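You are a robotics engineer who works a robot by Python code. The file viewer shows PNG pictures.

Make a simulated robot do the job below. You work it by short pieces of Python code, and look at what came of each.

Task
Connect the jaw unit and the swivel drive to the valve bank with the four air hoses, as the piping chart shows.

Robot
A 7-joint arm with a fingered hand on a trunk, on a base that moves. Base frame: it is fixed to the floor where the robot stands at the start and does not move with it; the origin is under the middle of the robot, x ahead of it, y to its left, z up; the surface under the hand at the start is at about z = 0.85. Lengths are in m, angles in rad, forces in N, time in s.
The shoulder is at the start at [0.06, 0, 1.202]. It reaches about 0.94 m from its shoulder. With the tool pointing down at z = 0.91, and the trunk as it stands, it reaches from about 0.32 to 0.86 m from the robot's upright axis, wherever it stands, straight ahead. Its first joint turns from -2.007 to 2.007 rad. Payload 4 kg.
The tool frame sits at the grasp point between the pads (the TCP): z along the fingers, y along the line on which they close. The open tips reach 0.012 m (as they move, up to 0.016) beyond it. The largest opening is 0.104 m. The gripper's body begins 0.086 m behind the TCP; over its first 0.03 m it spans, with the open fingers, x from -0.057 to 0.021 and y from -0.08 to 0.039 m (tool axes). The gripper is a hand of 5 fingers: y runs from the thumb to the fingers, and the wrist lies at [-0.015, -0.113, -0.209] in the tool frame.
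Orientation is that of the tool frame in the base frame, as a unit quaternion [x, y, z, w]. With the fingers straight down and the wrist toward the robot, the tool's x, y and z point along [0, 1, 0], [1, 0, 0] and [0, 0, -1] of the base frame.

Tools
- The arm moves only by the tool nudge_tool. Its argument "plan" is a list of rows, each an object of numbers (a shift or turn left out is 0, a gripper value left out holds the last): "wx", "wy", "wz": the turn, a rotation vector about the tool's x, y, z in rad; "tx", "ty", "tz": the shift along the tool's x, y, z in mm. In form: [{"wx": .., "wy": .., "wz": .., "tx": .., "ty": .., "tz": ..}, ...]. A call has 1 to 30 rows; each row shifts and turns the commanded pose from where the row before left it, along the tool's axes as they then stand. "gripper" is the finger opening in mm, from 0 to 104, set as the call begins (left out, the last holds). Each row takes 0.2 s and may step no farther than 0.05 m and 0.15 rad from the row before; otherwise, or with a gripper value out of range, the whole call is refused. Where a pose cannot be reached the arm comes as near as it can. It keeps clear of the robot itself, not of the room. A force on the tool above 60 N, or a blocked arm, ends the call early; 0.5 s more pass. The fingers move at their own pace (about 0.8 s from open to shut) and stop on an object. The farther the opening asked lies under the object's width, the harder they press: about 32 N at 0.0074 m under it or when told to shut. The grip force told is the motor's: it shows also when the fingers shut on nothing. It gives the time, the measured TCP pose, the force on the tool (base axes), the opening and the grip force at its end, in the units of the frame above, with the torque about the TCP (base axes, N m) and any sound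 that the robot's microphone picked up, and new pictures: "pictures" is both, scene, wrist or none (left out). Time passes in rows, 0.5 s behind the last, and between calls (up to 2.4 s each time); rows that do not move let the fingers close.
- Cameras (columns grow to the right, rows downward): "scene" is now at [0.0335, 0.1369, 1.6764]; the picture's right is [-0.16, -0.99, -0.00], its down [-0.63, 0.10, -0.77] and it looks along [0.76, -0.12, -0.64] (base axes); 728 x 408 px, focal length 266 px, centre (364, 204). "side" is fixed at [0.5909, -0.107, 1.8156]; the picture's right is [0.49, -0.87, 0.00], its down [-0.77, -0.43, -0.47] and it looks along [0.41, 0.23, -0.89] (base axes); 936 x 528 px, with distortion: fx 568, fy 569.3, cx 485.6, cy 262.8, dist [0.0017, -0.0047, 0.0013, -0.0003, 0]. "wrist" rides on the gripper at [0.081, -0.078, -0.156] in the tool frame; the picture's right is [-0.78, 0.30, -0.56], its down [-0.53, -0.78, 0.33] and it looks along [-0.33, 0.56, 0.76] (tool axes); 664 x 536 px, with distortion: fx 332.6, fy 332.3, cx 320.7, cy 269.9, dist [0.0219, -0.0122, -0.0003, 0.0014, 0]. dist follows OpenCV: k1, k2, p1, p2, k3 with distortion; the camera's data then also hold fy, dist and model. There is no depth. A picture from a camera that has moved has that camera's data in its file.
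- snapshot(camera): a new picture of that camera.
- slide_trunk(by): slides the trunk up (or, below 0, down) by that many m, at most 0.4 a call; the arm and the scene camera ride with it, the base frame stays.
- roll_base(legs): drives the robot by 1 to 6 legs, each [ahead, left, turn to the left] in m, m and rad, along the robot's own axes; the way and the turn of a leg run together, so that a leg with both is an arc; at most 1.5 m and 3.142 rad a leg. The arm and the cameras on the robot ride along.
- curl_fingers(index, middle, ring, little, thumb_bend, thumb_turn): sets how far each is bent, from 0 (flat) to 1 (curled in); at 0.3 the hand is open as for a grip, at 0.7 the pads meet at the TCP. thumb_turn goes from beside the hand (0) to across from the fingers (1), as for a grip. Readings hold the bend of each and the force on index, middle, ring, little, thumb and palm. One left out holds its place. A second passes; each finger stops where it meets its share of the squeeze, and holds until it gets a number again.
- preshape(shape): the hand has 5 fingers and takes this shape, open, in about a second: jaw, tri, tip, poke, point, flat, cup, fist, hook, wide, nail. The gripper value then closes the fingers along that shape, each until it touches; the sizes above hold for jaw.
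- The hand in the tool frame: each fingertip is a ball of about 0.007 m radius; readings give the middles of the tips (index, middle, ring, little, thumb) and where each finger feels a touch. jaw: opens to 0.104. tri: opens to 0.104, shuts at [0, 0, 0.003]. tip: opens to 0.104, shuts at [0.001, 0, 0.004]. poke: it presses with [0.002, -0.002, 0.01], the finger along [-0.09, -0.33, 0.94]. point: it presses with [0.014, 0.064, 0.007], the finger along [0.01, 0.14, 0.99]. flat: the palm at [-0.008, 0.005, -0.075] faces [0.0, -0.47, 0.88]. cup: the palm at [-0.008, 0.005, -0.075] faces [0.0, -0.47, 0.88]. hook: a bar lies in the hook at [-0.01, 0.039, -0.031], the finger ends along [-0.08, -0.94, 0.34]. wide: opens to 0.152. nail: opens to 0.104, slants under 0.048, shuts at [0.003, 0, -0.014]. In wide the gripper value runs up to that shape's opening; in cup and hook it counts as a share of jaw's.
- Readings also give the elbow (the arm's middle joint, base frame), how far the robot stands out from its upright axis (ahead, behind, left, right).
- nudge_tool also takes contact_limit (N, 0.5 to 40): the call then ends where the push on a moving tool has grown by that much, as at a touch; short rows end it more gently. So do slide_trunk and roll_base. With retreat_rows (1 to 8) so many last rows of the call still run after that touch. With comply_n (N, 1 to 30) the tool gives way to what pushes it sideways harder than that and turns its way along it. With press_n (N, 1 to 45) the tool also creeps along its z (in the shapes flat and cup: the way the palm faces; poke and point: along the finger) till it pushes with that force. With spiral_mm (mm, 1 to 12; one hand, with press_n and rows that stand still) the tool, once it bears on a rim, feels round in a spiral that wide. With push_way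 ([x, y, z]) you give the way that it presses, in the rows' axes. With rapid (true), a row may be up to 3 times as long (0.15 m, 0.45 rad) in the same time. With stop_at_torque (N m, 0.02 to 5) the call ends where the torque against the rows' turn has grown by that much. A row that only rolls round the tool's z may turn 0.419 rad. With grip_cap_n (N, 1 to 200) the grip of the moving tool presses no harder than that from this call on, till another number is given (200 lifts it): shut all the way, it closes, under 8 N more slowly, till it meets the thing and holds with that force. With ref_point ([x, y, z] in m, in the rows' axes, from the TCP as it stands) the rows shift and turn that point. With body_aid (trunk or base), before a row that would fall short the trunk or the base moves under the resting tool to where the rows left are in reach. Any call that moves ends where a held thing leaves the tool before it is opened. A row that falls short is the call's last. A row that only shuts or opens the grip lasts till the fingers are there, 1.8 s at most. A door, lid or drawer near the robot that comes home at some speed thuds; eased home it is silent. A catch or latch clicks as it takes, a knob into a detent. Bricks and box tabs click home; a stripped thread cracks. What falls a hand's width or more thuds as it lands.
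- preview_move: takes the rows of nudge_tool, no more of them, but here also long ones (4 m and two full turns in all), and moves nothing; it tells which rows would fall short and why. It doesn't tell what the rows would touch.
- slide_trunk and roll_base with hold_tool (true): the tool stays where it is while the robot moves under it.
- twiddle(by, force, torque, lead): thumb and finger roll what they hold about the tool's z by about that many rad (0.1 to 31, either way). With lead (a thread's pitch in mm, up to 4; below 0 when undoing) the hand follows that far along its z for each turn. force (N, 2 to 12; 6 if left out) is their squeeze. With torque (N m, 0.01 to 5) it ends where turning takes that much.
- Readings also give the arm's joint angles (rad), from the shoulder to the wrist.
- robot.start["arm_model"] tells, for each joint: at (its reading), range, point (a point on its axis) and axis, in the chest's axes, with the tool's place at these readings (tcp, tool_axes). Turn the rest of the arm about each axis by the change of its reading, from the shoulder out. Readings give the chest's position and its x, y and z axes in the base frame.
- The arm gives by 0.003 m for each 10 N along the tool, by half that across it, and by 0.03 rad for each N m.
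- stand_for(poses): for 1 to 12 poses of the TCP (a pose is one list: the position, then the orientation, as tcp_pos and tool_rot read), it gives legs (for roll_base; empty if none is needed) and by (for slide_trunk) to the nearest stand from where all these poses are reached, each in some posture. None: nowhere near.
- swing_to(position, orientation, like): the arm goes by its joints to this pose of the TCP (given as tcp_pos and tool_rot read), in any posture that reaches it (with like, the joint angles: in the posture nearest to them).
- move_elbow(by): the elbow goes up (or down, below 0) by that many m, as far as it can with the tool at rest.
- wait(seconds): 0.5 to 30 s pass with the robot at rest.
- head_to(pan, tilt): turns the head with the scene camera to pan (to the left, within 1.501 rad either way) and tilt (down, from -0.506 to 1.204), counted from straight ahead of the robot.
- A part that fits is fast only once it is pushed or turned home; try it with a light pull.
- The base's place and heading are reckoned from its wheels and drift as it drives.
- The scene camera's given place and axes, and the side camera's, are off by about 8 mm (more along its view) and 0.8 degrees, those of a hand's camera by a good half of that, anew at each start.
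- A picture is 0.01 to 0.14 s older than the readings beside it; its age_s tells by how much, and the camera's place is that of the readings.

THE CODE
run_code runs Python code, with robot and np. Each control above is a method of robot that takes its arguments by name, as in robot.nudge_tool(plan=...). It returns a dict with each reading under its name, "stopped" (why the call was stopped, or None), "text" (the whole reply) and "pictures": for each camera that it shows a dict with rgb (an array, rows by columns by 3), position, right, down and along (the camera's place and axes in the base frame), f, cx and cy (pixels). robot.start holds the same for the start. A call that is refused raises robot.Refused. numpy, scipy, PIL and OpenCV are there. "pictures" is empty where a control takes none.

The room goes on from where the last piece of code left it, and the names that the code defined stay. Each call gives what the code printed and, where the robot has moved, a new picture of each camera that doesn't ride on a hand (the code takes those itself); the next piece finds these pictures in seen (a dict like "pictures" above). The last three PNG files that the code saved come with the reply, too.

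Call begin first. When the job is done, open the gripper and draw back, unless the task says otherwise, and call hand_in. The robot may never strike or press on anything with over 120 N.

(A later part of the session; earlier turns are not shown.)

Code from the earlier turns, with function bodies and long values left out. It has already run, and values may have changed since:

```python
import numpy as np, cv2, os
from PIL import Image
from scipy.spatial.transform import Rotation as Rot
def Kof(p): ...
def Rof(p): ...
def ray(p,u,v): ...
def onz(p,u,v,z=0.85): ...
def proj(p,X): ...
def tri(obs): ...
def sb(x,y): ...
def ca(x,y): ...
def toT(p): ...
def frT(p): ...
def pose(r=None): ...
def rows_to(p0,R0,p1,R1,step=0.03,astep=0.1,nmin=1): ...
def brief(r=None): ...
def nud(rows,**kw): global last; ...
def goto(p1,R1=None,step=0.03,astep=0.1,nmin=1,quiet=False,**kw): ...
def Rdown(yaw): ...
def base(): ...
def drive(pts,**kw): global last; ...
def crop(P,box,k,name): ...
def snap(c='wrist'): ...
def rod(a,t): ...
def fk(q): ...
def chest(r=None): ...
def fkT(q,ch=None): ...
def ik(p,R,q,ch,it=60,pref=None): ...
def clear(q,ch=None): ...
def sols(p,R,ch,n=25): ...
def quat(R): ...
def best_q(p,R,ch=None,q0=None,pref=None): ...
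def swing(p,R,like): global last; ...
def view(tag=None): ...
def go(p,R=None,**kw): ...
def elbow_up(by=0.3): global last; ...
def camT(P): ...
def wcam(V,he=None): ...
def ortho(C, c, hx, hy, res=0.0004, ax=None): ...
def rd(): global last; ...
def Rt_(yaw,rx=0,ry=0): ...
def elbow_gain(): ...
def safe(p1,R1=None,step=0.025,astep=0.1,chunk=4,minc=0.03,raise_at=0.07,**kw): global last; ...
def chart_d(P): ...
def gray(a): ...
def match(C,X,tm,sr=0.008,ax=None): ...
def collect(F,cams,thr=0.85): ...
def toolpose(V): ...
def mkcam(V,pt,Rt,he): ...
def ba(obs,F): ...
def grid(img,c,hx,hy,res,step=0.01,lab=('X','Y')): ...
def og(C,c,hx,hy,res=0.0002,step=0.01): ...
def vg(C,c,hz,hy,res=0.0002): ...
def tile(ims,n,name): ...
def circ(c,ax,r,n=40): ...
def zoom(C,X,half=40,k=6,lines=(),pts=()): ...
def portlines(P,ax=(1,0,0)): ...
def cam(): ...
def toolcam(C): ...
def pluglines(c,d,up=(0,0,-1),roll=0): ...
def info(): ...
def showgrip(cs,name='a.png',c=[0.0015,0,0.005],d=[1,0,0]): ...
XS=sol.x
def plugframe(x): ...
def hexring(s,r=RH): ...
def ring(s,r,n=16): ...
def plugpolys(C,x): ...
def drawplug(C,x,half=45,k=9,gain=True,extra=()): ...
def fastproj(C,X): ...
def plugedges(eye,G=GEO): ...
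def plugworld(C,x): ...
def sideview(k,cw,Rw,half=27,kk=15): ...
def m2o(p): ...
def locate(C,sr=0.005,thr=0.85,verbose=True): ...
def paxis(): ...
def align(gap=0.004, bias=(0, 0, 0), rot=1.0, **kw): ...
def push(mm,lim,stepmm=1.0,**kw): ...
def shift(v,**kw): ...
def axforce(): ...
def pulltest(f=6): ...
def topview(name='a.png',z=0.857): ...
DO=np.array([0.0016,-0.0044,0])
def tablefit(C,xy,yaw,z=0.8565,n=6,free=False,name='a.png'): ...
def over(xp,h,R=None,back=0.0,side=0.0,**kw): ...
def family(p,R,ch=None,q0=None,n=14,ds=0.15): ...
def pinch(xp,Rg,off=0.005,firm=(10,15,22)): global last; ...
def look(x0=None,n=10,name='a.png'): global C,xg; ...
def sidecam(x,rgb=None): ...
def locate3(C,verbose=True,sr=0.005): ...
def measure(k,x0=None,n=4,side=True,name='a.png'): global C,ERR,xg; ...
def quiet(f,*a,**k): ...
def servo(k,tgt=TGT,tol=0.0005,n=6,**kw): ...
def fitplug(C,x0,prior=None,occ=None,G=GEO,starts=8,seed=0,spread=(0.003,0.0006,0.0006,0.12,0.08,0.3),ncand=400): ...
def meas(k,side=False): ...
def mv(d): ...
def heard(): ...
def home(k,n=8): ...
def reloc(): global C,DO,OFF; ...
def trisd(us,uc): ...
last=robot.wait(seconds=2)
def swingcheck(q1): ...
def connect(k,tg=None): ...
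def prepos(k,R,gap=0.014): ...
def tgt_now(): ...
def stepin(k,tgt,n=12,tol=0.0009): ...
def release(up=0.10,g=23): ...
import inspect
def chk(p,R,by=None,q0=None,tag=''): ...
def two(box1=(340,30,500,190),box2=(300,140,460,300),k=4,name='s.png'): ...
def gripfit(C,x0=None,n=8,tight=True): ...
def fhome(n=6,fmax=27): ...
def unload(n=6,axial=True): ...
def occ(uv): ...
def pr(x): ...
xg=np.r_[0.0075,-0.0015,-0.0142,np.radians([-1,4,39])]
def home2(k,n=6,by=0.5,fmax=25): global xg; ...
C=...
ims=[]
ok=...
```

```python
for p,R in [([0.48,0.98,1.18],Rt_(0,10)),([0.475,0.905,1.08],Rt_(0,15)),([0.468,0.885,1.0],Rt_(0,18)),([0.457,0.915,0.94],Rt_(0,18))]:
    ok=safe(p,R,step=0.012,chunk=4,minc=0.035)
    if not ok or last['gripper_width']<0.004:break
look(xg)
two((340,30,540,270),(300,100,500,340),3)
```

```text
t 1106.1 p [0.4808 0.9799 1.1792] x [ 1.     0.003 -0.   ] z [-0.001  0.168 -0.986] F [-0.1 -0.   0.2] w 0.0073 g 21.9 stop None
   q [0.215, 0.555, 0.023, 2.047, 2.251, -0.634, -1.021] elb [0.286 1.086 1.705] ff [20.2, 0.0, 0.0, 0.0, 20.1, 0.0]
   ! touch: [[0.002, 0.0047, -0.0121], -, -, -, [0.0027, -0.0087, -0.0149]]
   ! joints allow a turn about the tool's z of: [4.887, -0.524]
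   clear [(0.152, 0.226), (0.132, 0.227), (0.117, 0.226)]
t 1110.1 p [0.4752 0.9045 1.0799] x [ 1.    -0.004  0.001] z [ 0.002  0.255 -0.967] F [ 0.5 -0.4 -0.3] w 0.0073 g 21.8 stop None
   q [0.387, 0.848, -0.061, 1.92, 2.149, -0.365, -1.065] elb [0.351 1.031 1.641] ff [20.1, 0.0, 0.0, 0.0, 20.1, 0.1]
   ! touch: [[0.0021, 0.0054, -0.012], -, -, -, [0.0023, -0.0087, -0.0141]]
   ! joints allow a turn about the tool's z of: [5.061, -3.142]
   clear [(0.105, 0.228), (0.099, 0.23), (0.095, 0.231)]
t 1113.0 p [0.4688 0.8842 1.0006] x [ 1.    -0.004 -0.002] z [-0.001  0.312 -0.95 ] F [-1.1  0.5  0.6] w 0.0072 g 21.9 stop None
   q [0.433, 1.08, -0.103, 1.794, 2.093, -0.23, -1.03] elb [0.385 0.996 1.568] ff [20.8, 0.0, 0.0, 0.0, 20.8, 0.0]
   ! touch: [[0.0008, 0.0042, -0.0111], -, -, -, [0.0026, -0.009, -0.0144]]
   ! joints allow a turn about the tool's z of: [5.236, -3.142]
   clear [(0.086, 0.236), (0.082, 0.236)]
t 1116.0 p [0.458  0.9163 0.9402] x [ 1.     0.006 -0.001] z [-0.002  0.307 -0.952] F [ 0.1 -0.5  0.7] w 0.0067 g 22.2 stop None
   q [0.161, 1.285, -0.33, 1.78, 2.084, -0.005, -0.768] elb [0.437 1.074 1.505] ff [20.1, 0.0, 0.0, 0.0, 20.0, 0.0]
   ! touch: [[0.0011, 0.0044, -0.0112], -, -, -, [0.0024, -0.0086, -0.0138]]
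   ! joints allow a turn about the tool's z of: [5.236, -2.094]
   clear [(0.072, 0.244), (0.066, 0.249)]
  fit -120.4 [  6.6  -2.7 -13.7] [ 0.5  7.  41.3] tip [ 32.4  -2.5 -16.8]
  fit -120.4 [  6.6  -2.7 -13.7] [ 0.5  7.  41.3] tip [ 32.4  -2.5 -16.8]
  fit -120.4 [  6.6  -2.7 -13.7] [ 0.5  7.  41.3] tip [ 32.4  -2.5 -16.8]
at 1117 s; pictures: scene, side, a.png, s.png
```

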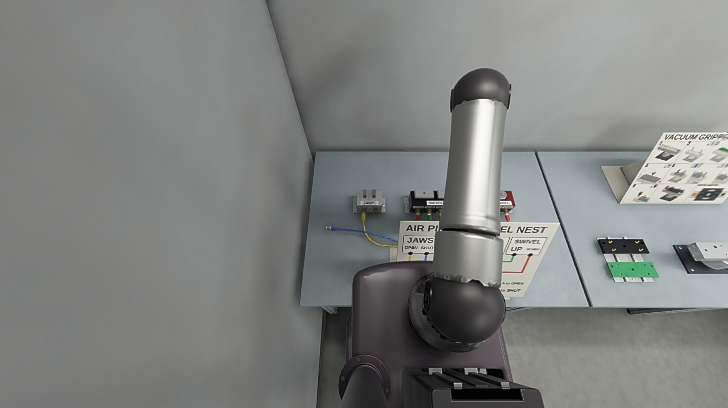

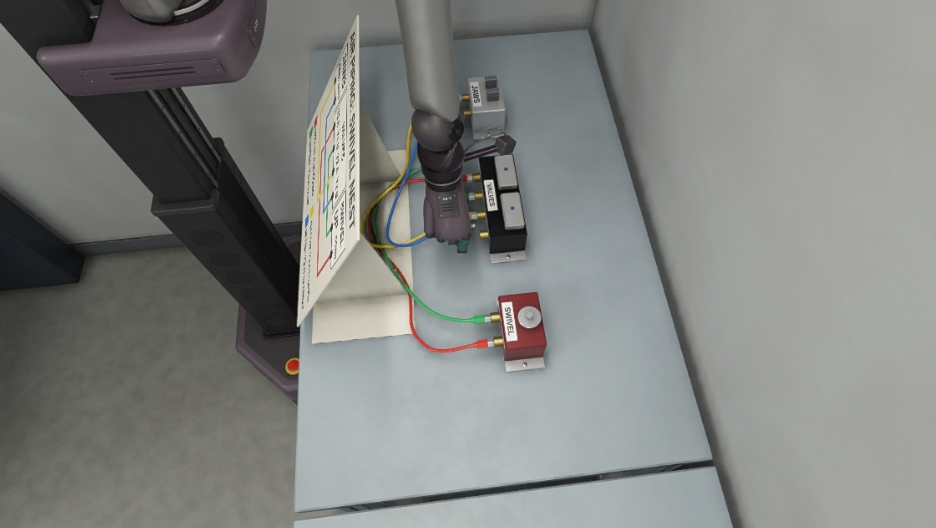

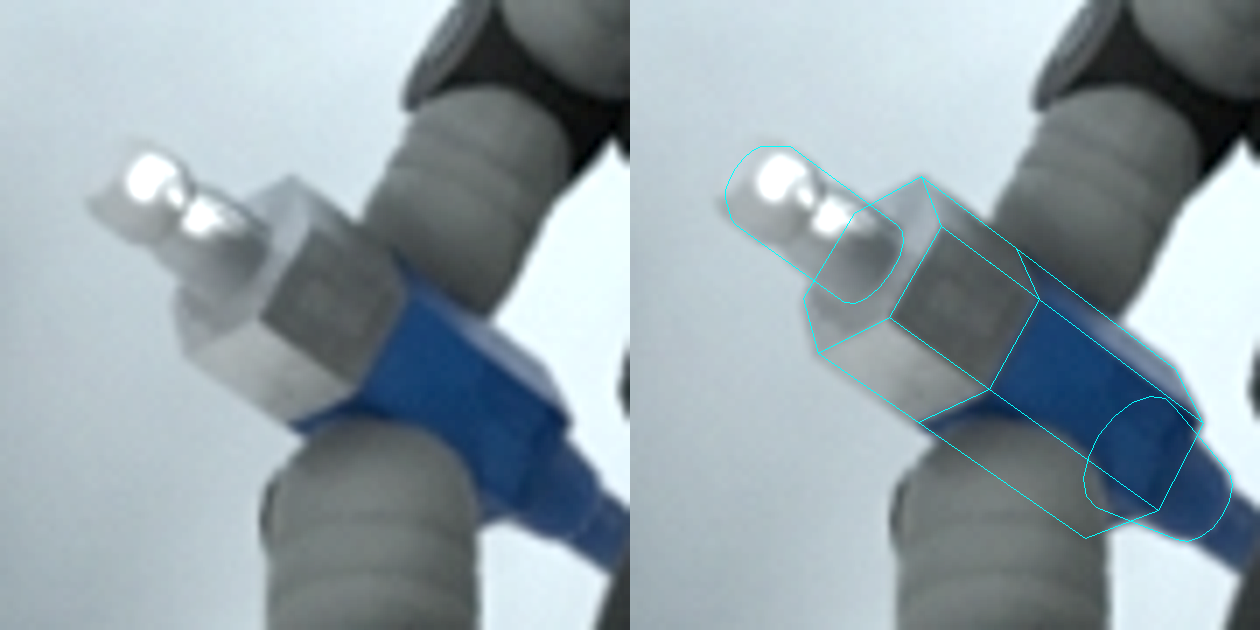

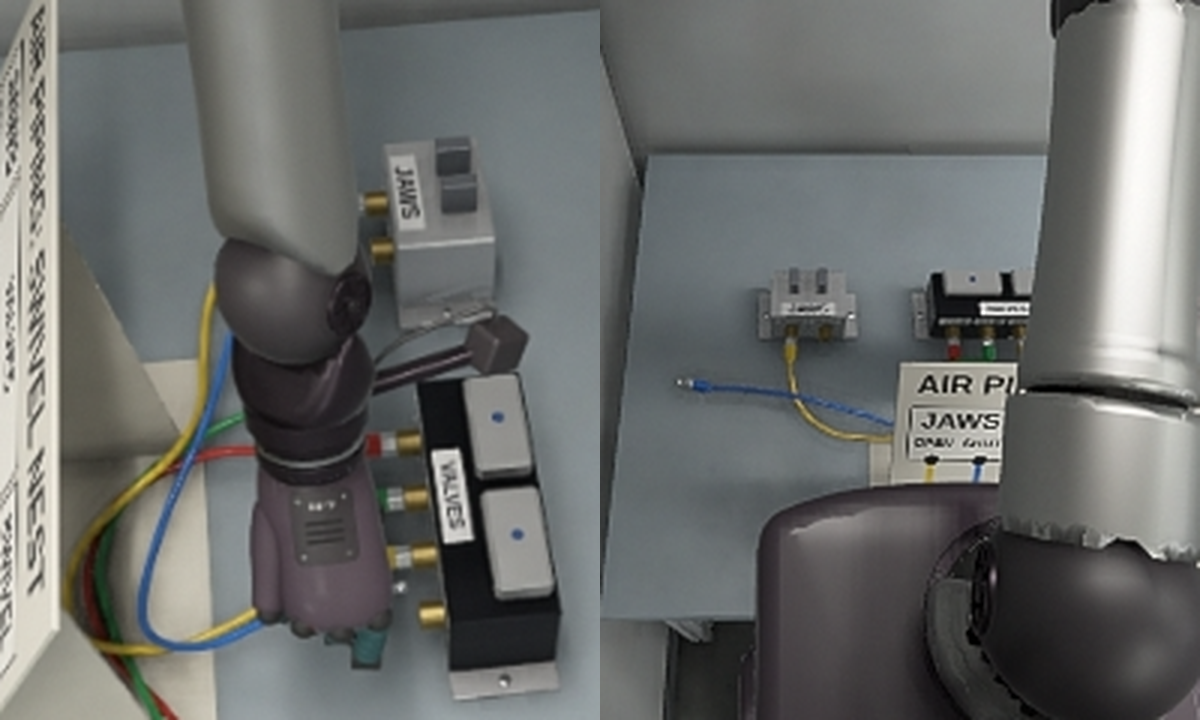

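```python
R=Rt_(0,18,0);R=Rot.from_rotvec([0,np.radians(6),0]).as_matrix()@R
goto([0.456,0.918,0.94],R,step=0.008,astep=0.03)
elbow_up(0.03)
pp=prepos('Y2B',R);print(pp)
goto(pp+[-0.002,-0.004,0.014],R,step=0.008,contact_limit=5)
if not last['stopped']: goto(pp,R,step=0.006,contact_limit=5)
print(clear(last['joint angles']))
measure('Y2B');Image.fromarray(C['rgb']).save('w.png')
```

```text
t 1117.8 p [0.4544 0.9162 0.9438] x [ 0.995 -0.002 -0.101] z [-0.096  0.307 -0.947] F [-0.1 -1.   0.1] w 0.0067 g 22.0 stop None
   q [0.321, 1.241, -0.133, 1.724, 2.154, -0.264, -0.988] elb [0.42  1.022 1.52 ] ff [20.1, 0.1, 0.0, 0.1, 20.0, 0.1]
   ! touch: [[0.0011, 0.0045, -0.0114], -, -, -, [0.0019, -0.009, -0.0144]]
   ! joints allow a turn about the tool's z of: [5.061, -3.316]
t 1118.4 p [0.4545 0.9161 0.9438] x [ 0.995 -0.002 -0.101] z [-0.096  0.307 -0.947] F [ 0.4  0.4 -1.3] w 0.0067 g 21.7 stop None
   q [0.321, 1.241, -0.133, 1.723, 2.154, -0.265, -0.99] elb [0.42  1.022 1.52 ] ff [20.0, 0.0, 0.1, 0.1, 20.0, 0.0]
   ! touch: [[0.0011, 0.0039, -0.0108], -, -, -, [0.0021, -0.0085, -0.0136]]
   ! out of reach, approached as far as the arm can: row 1
   clear (0.085, 0.231)
[0.4527 0.9362 0.8717]
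t 1121.3 p [0.4516 0.9324 0.8853] x [ 0.994  0.003 -0.105] z [-0.101  0.307 -0.946] F [ 0.6  0.4 -0.8] w 0.007 g 22.0 stop None
   q [0.234, 1.41, -0.185, 1.635, 2.129, -0.194, -0.855] elb [0.442 1.045 1.461] ff [20.0, 0.0, 0.0, 0.0, 19.7, 0.1]
   ! touch: [[0.0009, 0.0033, -0.0122], -, -, -, [0.002, -0.0095, -0.0146]]
   ! joints allow a turn about the tool's z of: [5.061, -1.571]
t 1122.4 p [0.4527 0.9363 0.8712] x [ 0.995 -0.001 -0.104] z [-0.098  0.317 -0.943] F [-0.  -0.4 -0.4] w 0.007 g 22.2 stop None
   q [0.237, 1.447, -0.176, 1.602, 2.126, -0.195, -0.846] elb [0.443 1.044 1.45 ] ff [20.1, 0.0, 0.0, 0.0, 20.0, 0.0]
   ! touch: [[0.0016, 0.0043, -0.0117], -, -, -, [0.002, -0.0092, -0.0141]]
   ! joints allow a turn about the tool's z of: [2.269, -1.396]
(0.081, 0.234)
  fit -128.5 [  7.8  -3.7 -15.5] [ 0.5  6.9 41.5] tip [ 33.7  -3.5 -18.6]
  fit -128.5 [  7.8  -3.7 -15.4] [ 0.6  6.8 41.6] tip [ 33.6  -3.4 -18.4]
  fit -128.5 [  7.8  -3.7 -15.4] [ 0.6  6.8 41.5] tip [ 33.6  -3.4 -18.5]
  locate3 [ 0.5 -0.   0.1] sd [0.1 0.1 0.1] n 53 2 edge 0.41 rms 1.09
  tip-port mm [-13.2   0.9   1.2] yaw,pitch deg [-2.1  0.4]
at 1123 s; pictures: scene, side, a.png, w.png
```

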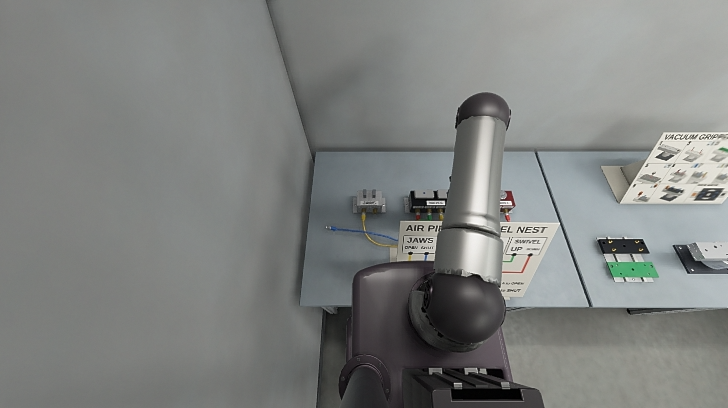

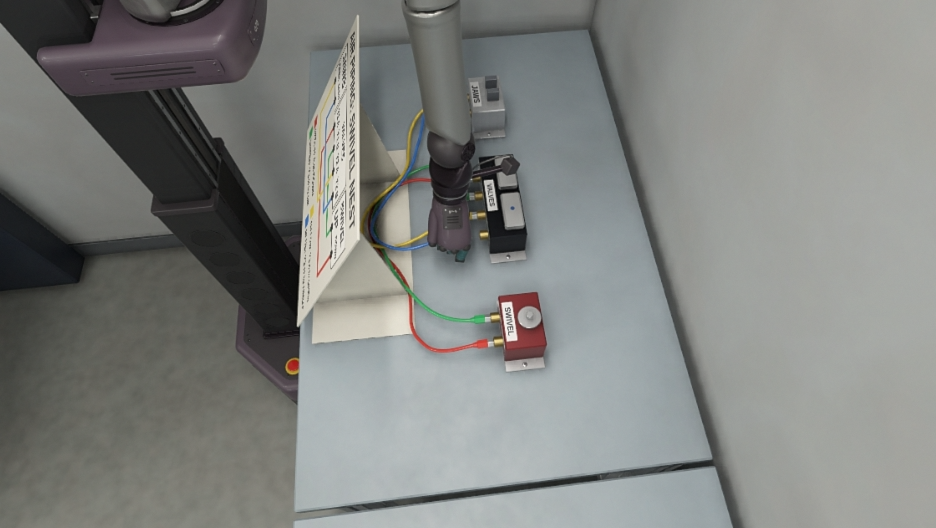

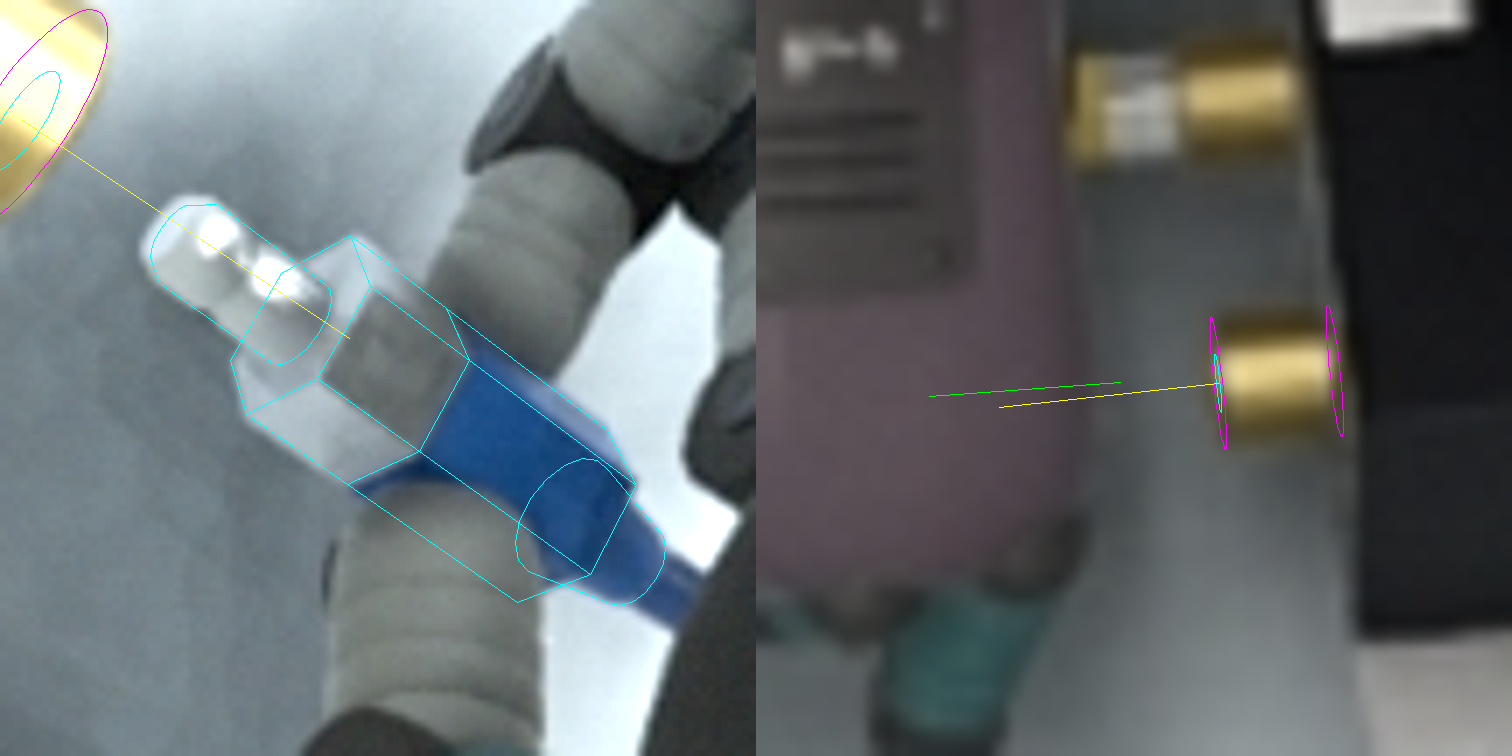

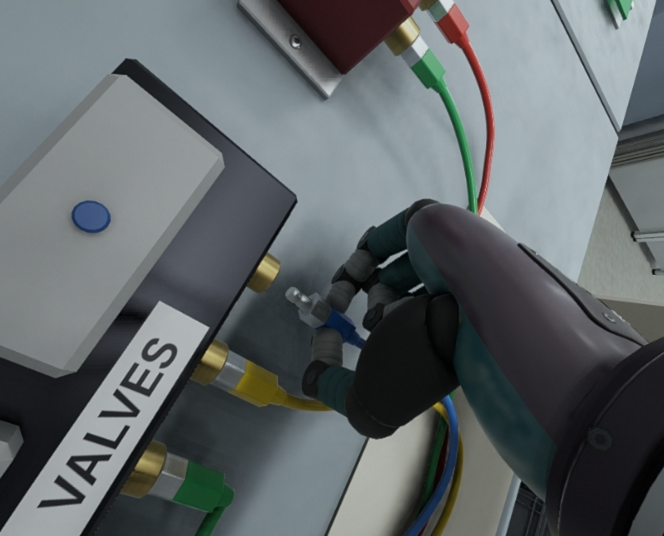

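```python
tg=(0.0006,0.0017)
align(0.005,bias=(0,tg[0],tg[1]))
r=stepin('Y2B',tg,n=16);print(r)
if r:
    x00=xg.copy();push(6,5);xg=x00;meas('Y2B')
raw,ov,o=drawplug(toolcam(C),xg,k=7);tile([raw,ov],2,'a.png')
```

```text
t 1123.8 p [0.4609 0.9345 0.872 ] x [ 0.993  0.035 -0.112] z [-0.117  0.314 -0.942] F [-0.6  0.6 -0.7] w 0.007 g 22.4 stop None
   q [0.269, 1.443, -0.14, 1.573, 2.11, -0.236, -0.899] elb [0.44  1.036 1.452] ff [20.0, 0.0, 0.0, 0.0, 19.9, 0.0]
   ! touch: [[0.0014, 0.0034, -0.0121], -, -, -, [0.0018, -0.0087, -0.0133]]
   ! joints allow a turn about the tool's z of: [2.269, -1.571]
  m [-4.3 -0.2  1.4] [0.3 0.7] F [ 0.1 -0.2 -0.1] tcp [0.4612 0.9343 0.8714] g [  7.5  -3.4 -14.9] [-0.  7. 42.] -130.3  [-0.1 -0.1 -0.4] 
  m [-3.7 -0.2  2. ] [0.8 1.2] F [ 0.1 -0.  -0.5] tcp [0.4624 0.9343 0.8729] g [  6.8  -2.9 -14.4] [-1.  8. 42.] -131.9  [-0.3 -0.1  0.2] 
  m [-2.2  0.8  2.7] [0.8 1.7] F [ 0.2 -0.1 -0.5] tcp [0.4637 0.9348 0.8729] g [  7.3  -3.2 -15. ] [-1.  8. 41.] -124.3  [ 0.1 -0.5  0.4] 
  m [-1.7  0.8  1.6] [1.1 1.8] F [-0.4  0.1 -0.3] tcp [0.4653 0.9357 0.8719] g [  7.   -2.9 -14.5] [-1.  8. 41.] -121.6  [ 0.8  0.3 -0.1] 
  m [1.6 1.1 3.2] [2.  2.4] F [ 0.  -0.1  0. ] tcp [0.4674 0.9348 0.8731] g [  7.   -3.2 -14.9] [-2.  8. 42.] -117.7  [-0.3 -0.2  0.3] 
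True
t 1134.3 p [0.4707 0.9361 0.8729] x [ 0.994  0.034 -0.107] z [-0.113  0.315 -0.943] F [-1.7 -0.5 -0.2] w 0.0071 g 21.8 stop stopped in row 6: the force on the tool changed by as much as was asked; the commanded pose now lies on the row's line, as far along as the tool got
   q [0.29, 1.442, -0.108, 1.546, 2.11, -0.272, -0.92] elb [0.437 1.028 1.451] ff [20.3, 0.0, 0.1, 0.0, 20.5, 0.0]
   ! touch: [[0.001, 0.0049, -0.0109], -, -, -, [0.0018, -0.0093, -0.0146]]
   ! joints allow a turn about the tool's z of: [2.094, -1.745]
   ! stopped in row 6: the force on the tool changed by as much as was asked; the commanded pose now lies on the row's line, as far along as the tool got
  m [3.7 1.  3. ] [1.6 3.2] F [-1.8  0.1  0.2] tcp [0.4705 0.9353 0.8724] g [  6.5  -3.2 -14.7] [-2.  9. 43.] -117.7  [0.2 0.2 0. ] sd
at 1135 s; pictures: scene, side, a.png
```

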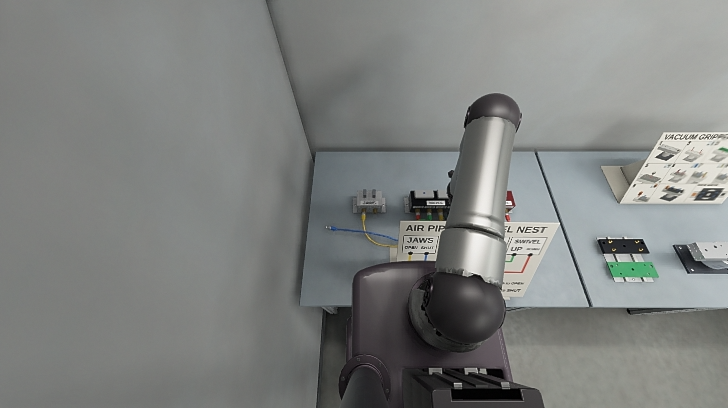

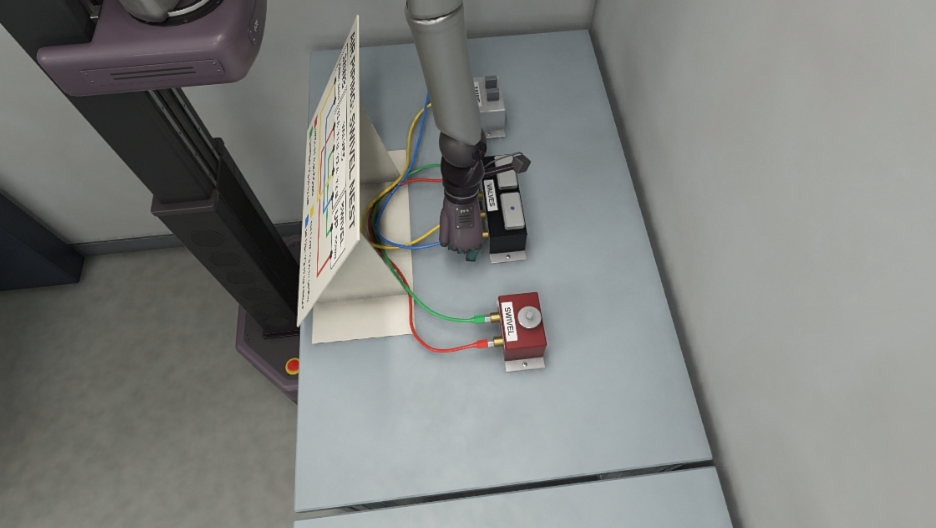

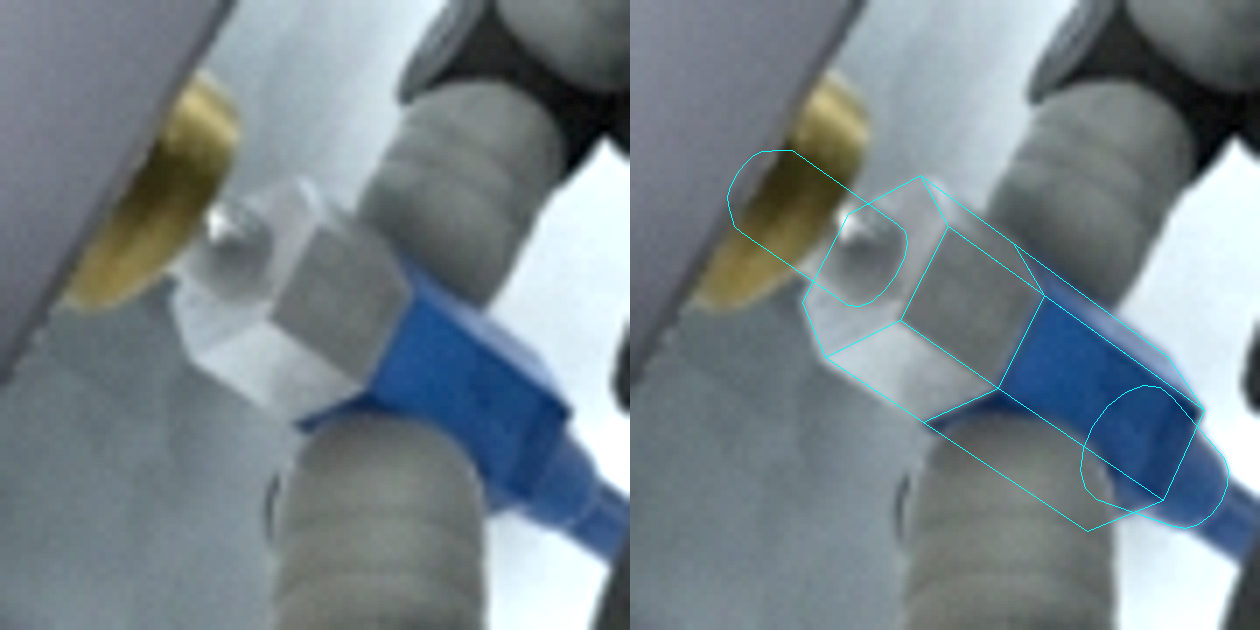

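```python
x00=xg.copy()
mv(np.array([0.0005,0.0004,0.0008]));push(3,6);xg=x00.copy();e,dd=meas('Y2B')
if e[0]>0.005 and abs(dd[1:]).max()<0.09:
    nud([{}]*4,gripper=0,grip_cap_n=32);e,dd=meas('Y2B')
    s=home2('Y2B',n=5,by=0.4,fmax=21);print('snap',s)
raw,ov,o=drawplug(toolcam(C),xg,k=7);tile([raw,ov],2,'a.png')
```

```text
t 1136.7 p [0.4706 0.9343 0.8736] x [ 0.993  0.035 -0.114] z [-0.12   0.311 -0.943] F [-4.9 -0.9 -0.1] w 0.007 g 22.8 stop None
   q [0.295, 1.438, -0.099, 1.545, 2.112, -0.284, -0.929] elb [0.437 1.025 1.454] ff [19.6, 0.0, 0.0, 0.0, 19.1, 0.0]
   ! touch: [[0.0013, 0.0041, -0.0116], -, -, -, [0.002, -0.0098, -0.0144]]
   ! joints allow a turn about the tool's z of: [2.094, -1.745]
  m [6.  0.7 3.3] [2.  0.2] F [-4.4 -1.4 -0.4] tcp [0.4733 0.9354 0.8737] g [  6.6  -3.2 -15. ] [-2.  7. 36.] -101.9  [ 1.   0.8 -0.1] 
  m [6.1 0.6 3. ] [ 2.  -0.3] F [-4.6 -0.3 -0.8] tcp [0.4732 0.9356 0.8736] g [  6.8  -2.8 -15.1] [-2.  6. 36.] -96.0  [ 1.   0.6 -0.2] 
  push [-8.9 -0.8  0.5] [] None 0.0063 [0.0036, 0.0087, -0.0139] [0.0017, -0.0131, -0.0141]
  m [6.7 0.7 2.4] [2.5 1.3] F [-9.6 -1.4 -0.4] tcp [0.4744 0.9351 0.8729] g [  5.6  -2.5 -14.8] [-3.  8. 36.] -101.5  [0.4 0.1 0.2] sd 
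  push [-12.4  -0.7   1.9] [] None 0.0059 [0.0036, 0.0087, -0.0139] [0.0017, -0.0131, -0.0141]
  m [7.2 0.6 2.3] [2.6 2.6] F [-13.2  -0.6   1.3] tcp [0.4754 0.9348 0.8721] g [  4.6  -2.2 -14.2] [-3.  9. 35.] -94.4  [-0.2 -0.3 -0.5] 
  push [-17.   -0.5   1.1] [] None 0.006 [0.0036, 0.0087, -0.0139] [0.0017, -0.0131, -0.0141]
  m [7.6 0.6 1.7] [2.5 3. ] F [-16.6  -0.1   1.2] tcp [0.4771 0.935  0.8723] g [  4.2  -2.  -14. ] [-3.  9. 36.] -96.0  [ 0.6 -0.2  0.2] 
  push [-15.8   0.4  -1. ] ['heard: snap'] None 0.0058 [0.0036, 0.0087, -0.0139] [0.0017, -0.0131, -0.0141]
  m [12.   1.2  2.2] [2.4 1.7] F [-16.2   0.1  -0.6] tcp [0.4792 0.935  0.873 ] g [  4.5  -2.1 -13.9] [-3.  8. 36.] -103.0  [-1.3 -0.7 -0.2] 
snap True
at 1148 s; pictures: scene, side, a.png
```

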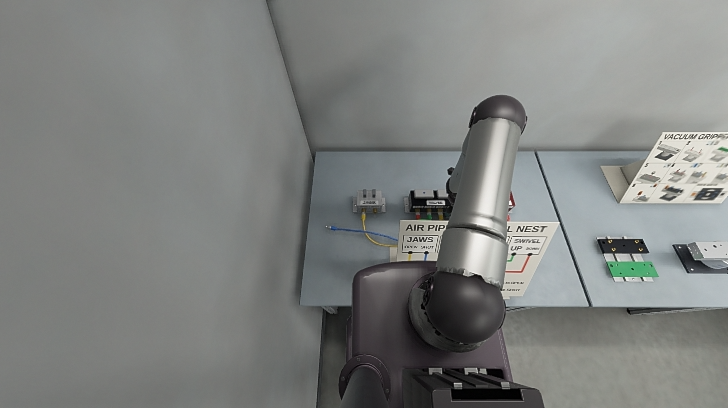

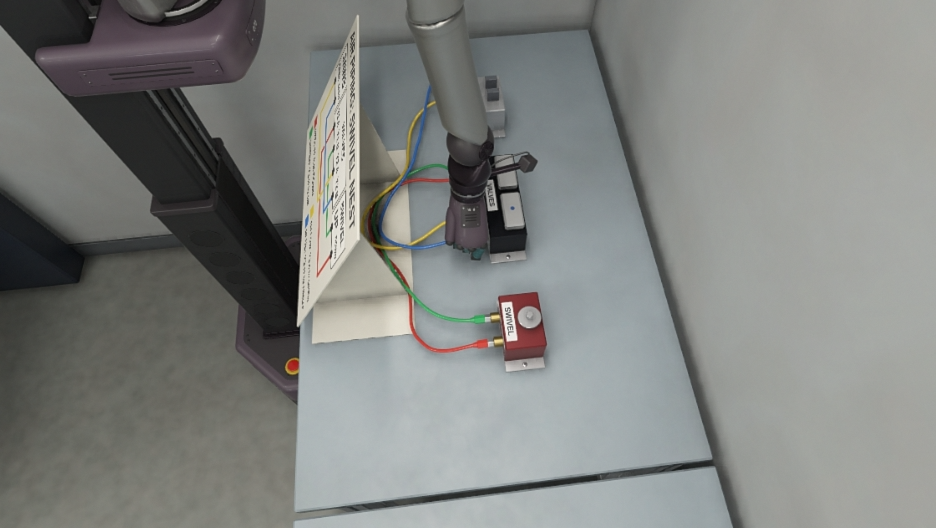

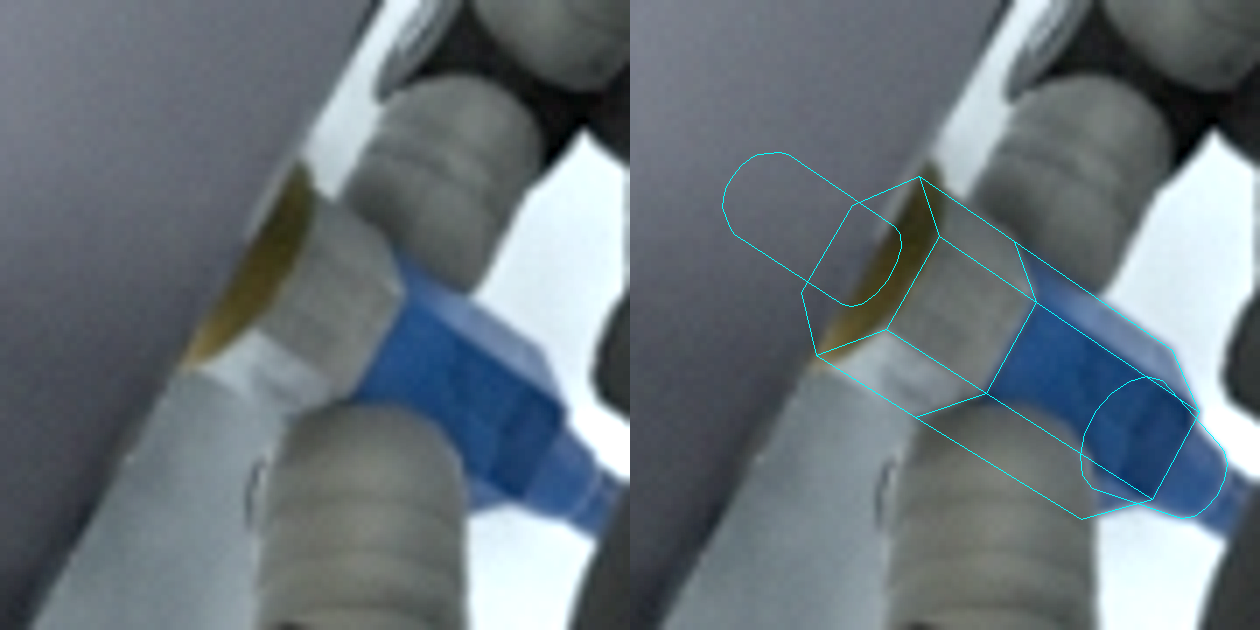

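```python
pulltest();e,dd=meas('Y2B')
raw,ov,o=drawplug(toolcam(C),xg,k=7);tile([raw,ov],2,'a.png')
if e[0]>0.0103 and axforce()>3:
    ok=release(0.13);print(ok)
    if ok: ok=safe([0.52,1.06,1.05],Rt_(15,3),chunk=3,minc=0.035)
    if ok: ok=safe([0.56,1.22,1.06],Rdown(35),chunk=3,minc=0.035)
    topview('top.png')
```

```text
ax -16.5 [0.4791 0.9348 0.8727]
   ax -10.1 [0.4798 0.9359 0.8732]
   ax 1.7 [0.4785 0.9373 0.8735]
   ax 4.6 [0.4782 0.9372 0.8738]
  m [11.3  0.6  1.4] [-0.8  0. ] F [ 4.8 -1.4 -2. ] tcp [0.4783 0.9372 0.8733] g [  7.3  -1.6 -14.2] [ 1.  7. 37.] -92.8  [ 1.2  0.2 -0.1] 
t 1155.1 p [0.4786 0.9354 0.8751] x [ 0.993  0.035 -0.114] z [-0.12   0.311 -0.943] F [-0.6 -0.4  0.1] w 0.0232 g 0.0 stop None
   q [0.309, 1.436, -0.073, 1.529, 2.105, -0.314, -0.935] elb [0.435 1.023 1.455] ff [0.1, 0.0, 0.0, 0.0, 0.0, 0.0]
   ! mean force: [0.19, -0.74, -0.2]
   ! joints allow a turn about the tool's z of: [2.094, -1.92]
t 1159.1 p [0.48   0.9293 1.0049] x [ 0.993  0.035 -0.114] z [-0.12   0.311 -0.943] F [-0.5 -0.9  0.7] w 0.0232 g 0.0 stop None
   q [0.422, 1.07, 0.045, 1.763, 2.154, -0.459, -1.103] elb [0.384 1.003 1.574] ff [0.0, 0.1, 0.0, 0.1, 0.1, 0.0]
   ! joints allow a turn about the tool's z of: [5.061, -4.363]
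   clear [(0.109, 0.204), (0.114, 0.205)]
True
t 1162.4 p [0.5199 1.0607 1.0485] x [0.967 0.256 0.003] z [-0.01   0.049 -0.999] F [0.2 0.3 0.3] w 0.0232 g 0.1 stop None
   q [-0.278, 0.986, -0.229, 1.936, 1.925, -0.428, -0.51] elb [0.39  1.206 1.599] ff [0.0, 0.0, 0.0, 0.0, 0.0, 0.0]
   ! joints allow a turn about the tool's z of: [4.887, -0.175]
   clear [(0.117, 0.206), (0.116, 0.21)]
t 1165.8 p [0.5612 1.2208 1.0591] x [ 0.819  0.574 -0.006] z [-0.003 -0.006 -1.   ] F [ 0.  -0.6  0.7] w 0.0232 g 0.1 stop None
   q [-0.518, 0.991, -0.093, 1.801, 1.936, -0.607, -0.616] elb [0.361 1.273 1.597] ff [0.1, 0.1, 0.1, 0.0, 0.0, 0.0]
   ! joints allow a turn about the tool's z of: [4.887, -0.349]
   clear [(0.121, 0.209), (0.132, 0.213), (0.159, 0.187)]
at 1166 s; pictures: scene, side, a.png, top.png
```

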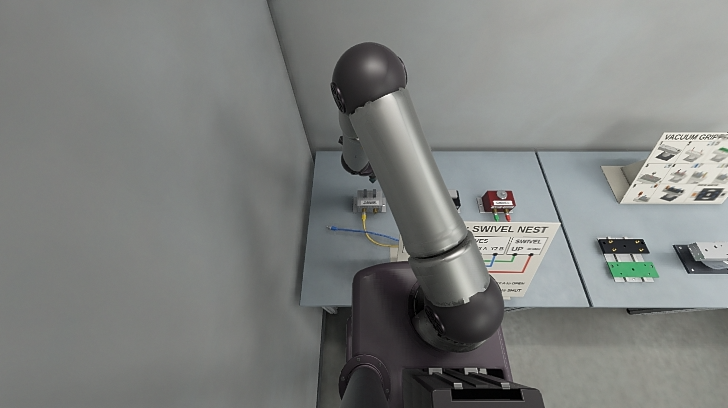

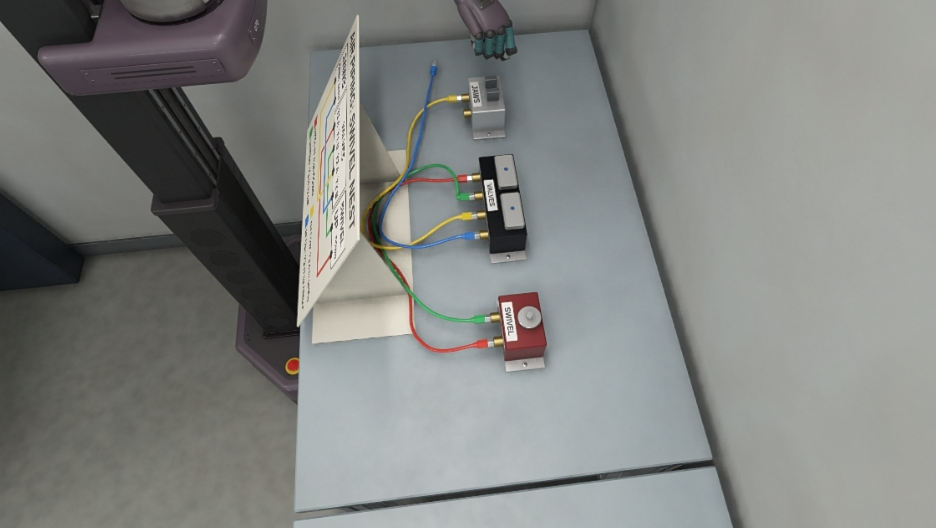

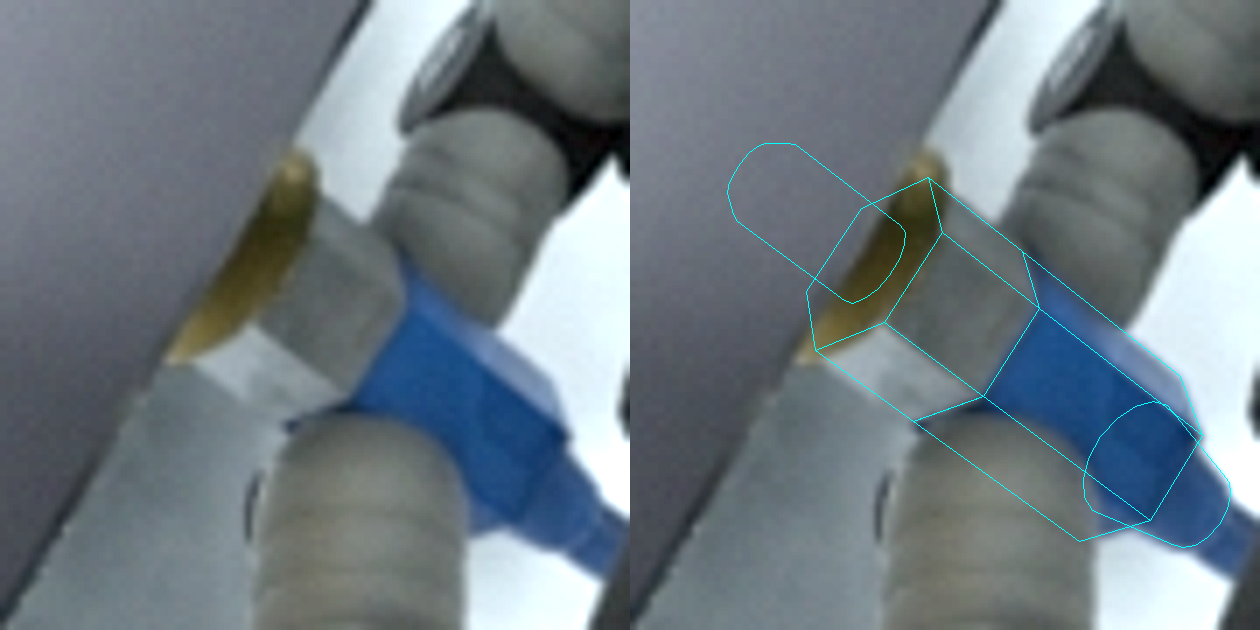

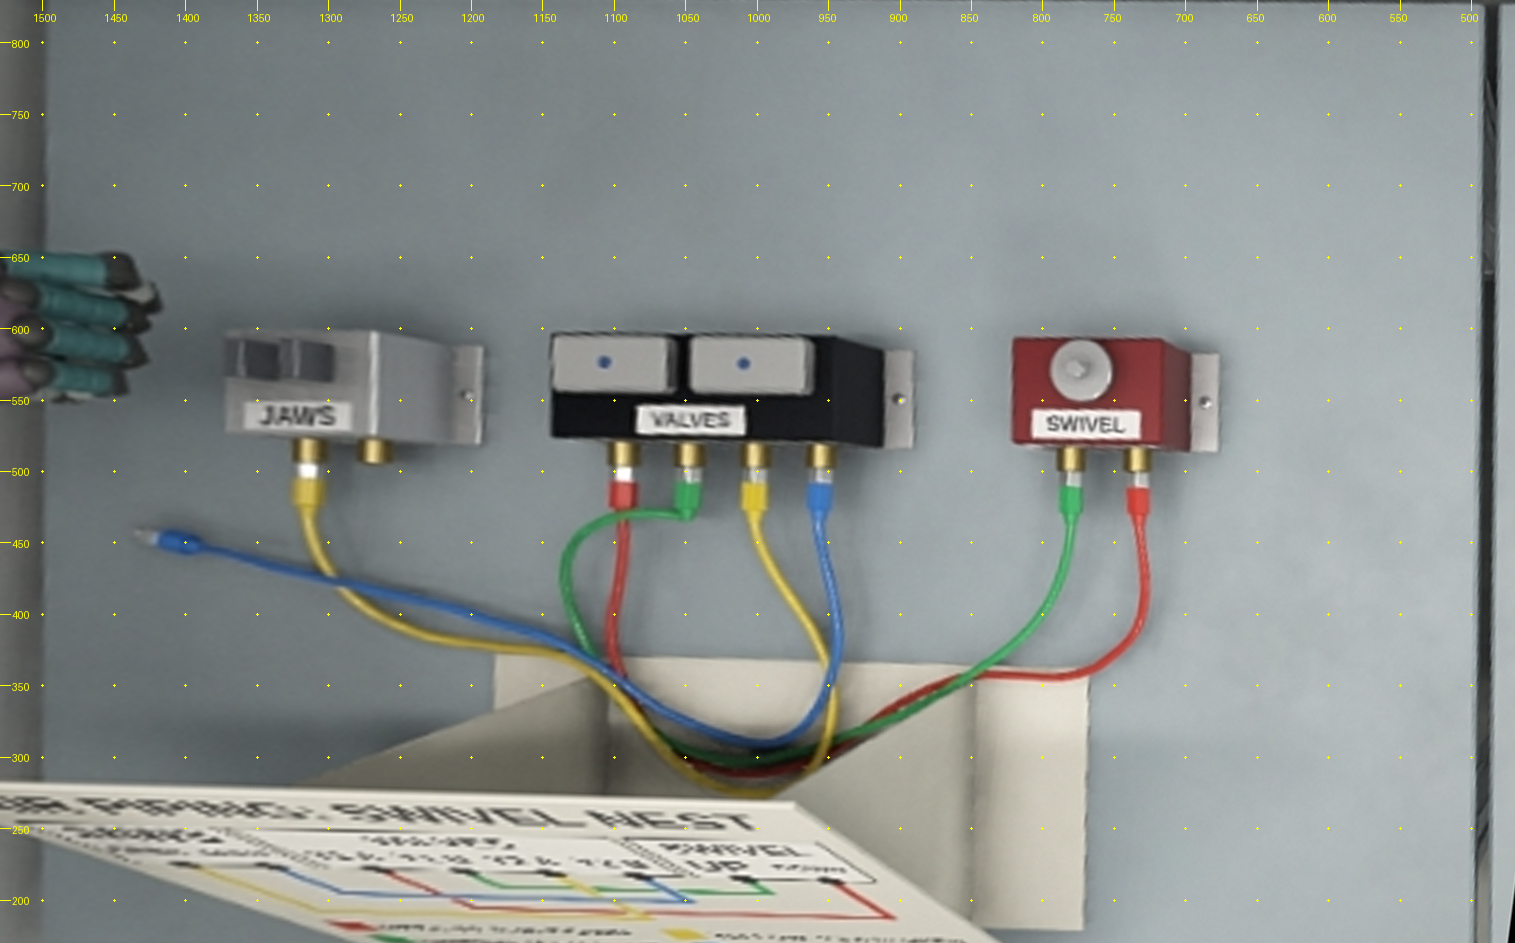

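```python
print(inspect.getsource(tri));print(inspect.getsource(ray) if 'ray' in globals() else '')
Sd=snap('side');Sc=snap('scene');C=cam()
def en(im):
    a=np.array(im).astype(float);lo,hi=np.percentile(a,[1,99]);return (np.clip((a-lo)/(hi-lo),0,1)*255).astype(np.uint8)
a=en(crop(Sd,(560,0,640,60),10,'s.png'));b=en(crop(Sc,(250,0,350,160),3.75,'s.png'))
Image.fromarray(np.hstack([a,b[:600]])).save('s.png');Image.fromarray(C['rgb']).save('w.png')
```

```text
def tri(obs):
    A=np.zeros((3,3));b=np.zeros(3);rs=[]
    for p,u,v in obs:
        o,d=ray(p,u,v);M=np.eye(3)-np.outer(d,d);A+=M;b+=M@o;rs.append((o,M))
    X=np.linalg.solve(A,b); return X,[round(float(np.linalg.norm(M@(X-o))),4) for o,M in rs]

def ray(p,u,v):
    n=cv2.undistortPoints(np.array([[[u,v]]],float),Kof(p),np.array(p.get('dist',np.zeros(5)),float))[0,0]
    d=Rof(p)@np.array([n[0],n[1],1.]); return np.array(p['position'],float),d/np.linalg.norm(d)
at 1166 s; pictures: scene, side, s.png, w.png
```

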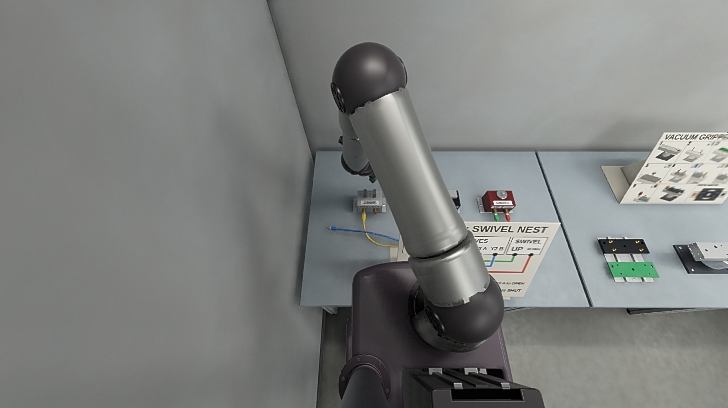

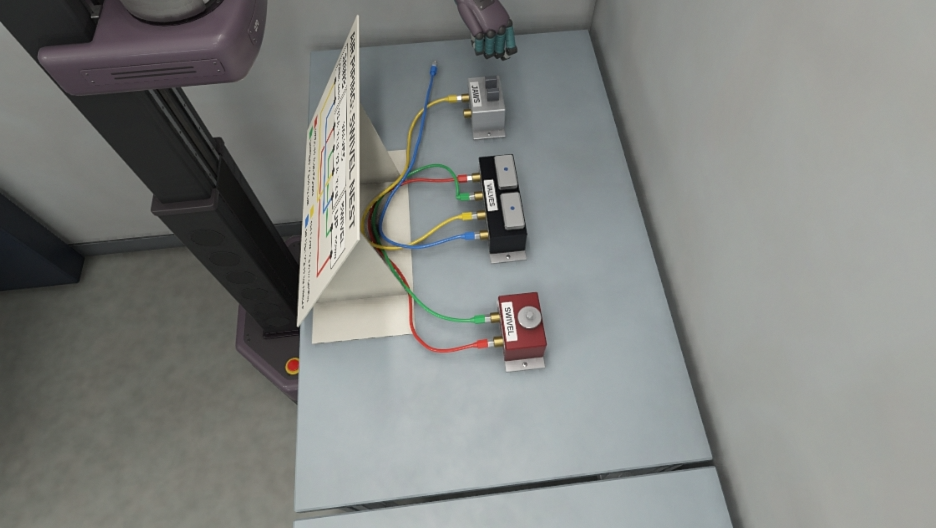

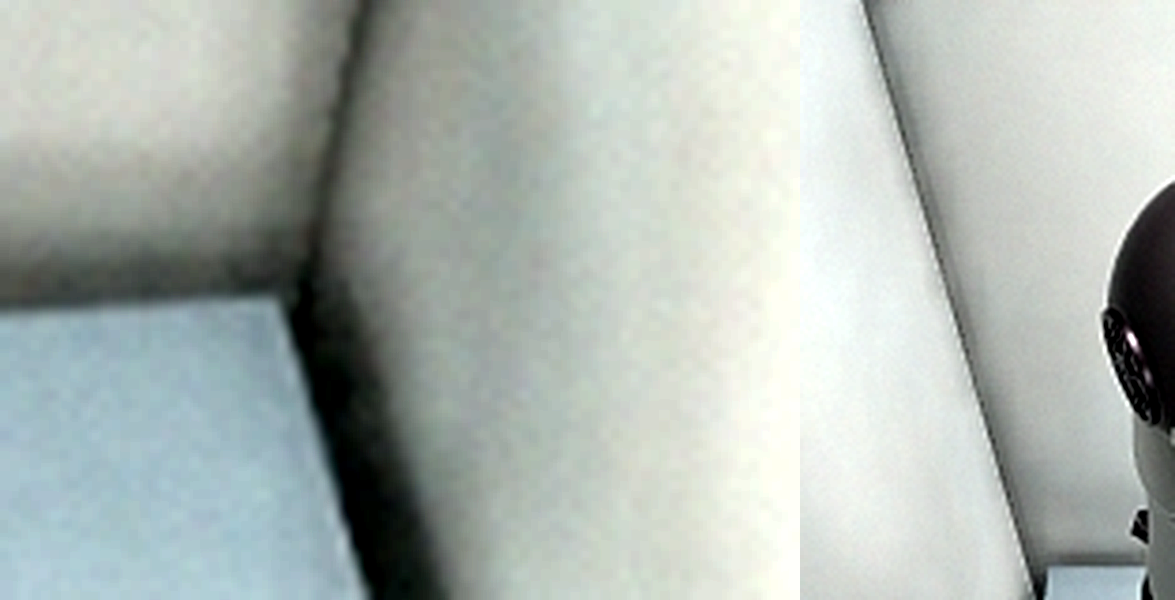

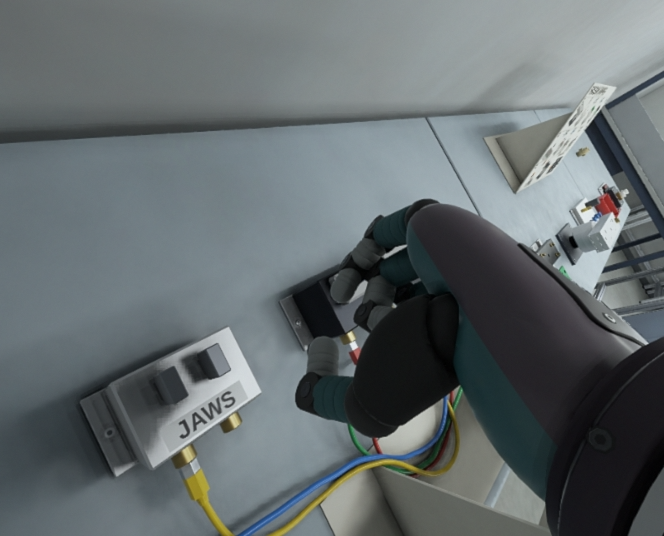

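```python
Sx=sidecam(XS);Sx['position']=Sx['position']+DO;Ct=camT(Sc)
for us in [(560+36.8-.5,0),(560+32.0-.5,22)]:
  for uc in [(250+66/3.75-.5,0),(250+222/3.75-.5,560/3.75)]:
    o1,d1=ray(Sx,*us);o2,d2=ray(Ct,*uc);t=np.linalg.solve(np.array([d1[:2],-d2[:2]]).T,(o2-o1)[:2]);print((o1+d1*t[0]))
o,d=ray(Ct,250+246/3.75-.5,566/3.75-.5);print('table corner by scene',o+d*(0.85-o[2])/d[2])
o,d=ray(Sx,560+27.5-.5,29.5-.5);print('table corner by side',o+d*(0.85-o[2])/d[2])
```

```text
[0.8592 1.5341 0.9031]
[0.861  1.5388 0.8993]
[0.8587 1.534  0.84  ]
[0.8604 1.5387 0.8359]
table corner by scene [0.8478 1.5063 0.85  ]
table corner by side [0.838  1.4993 0.85  ]
at 1166 s; pictures: none, as the robot has not moved
```

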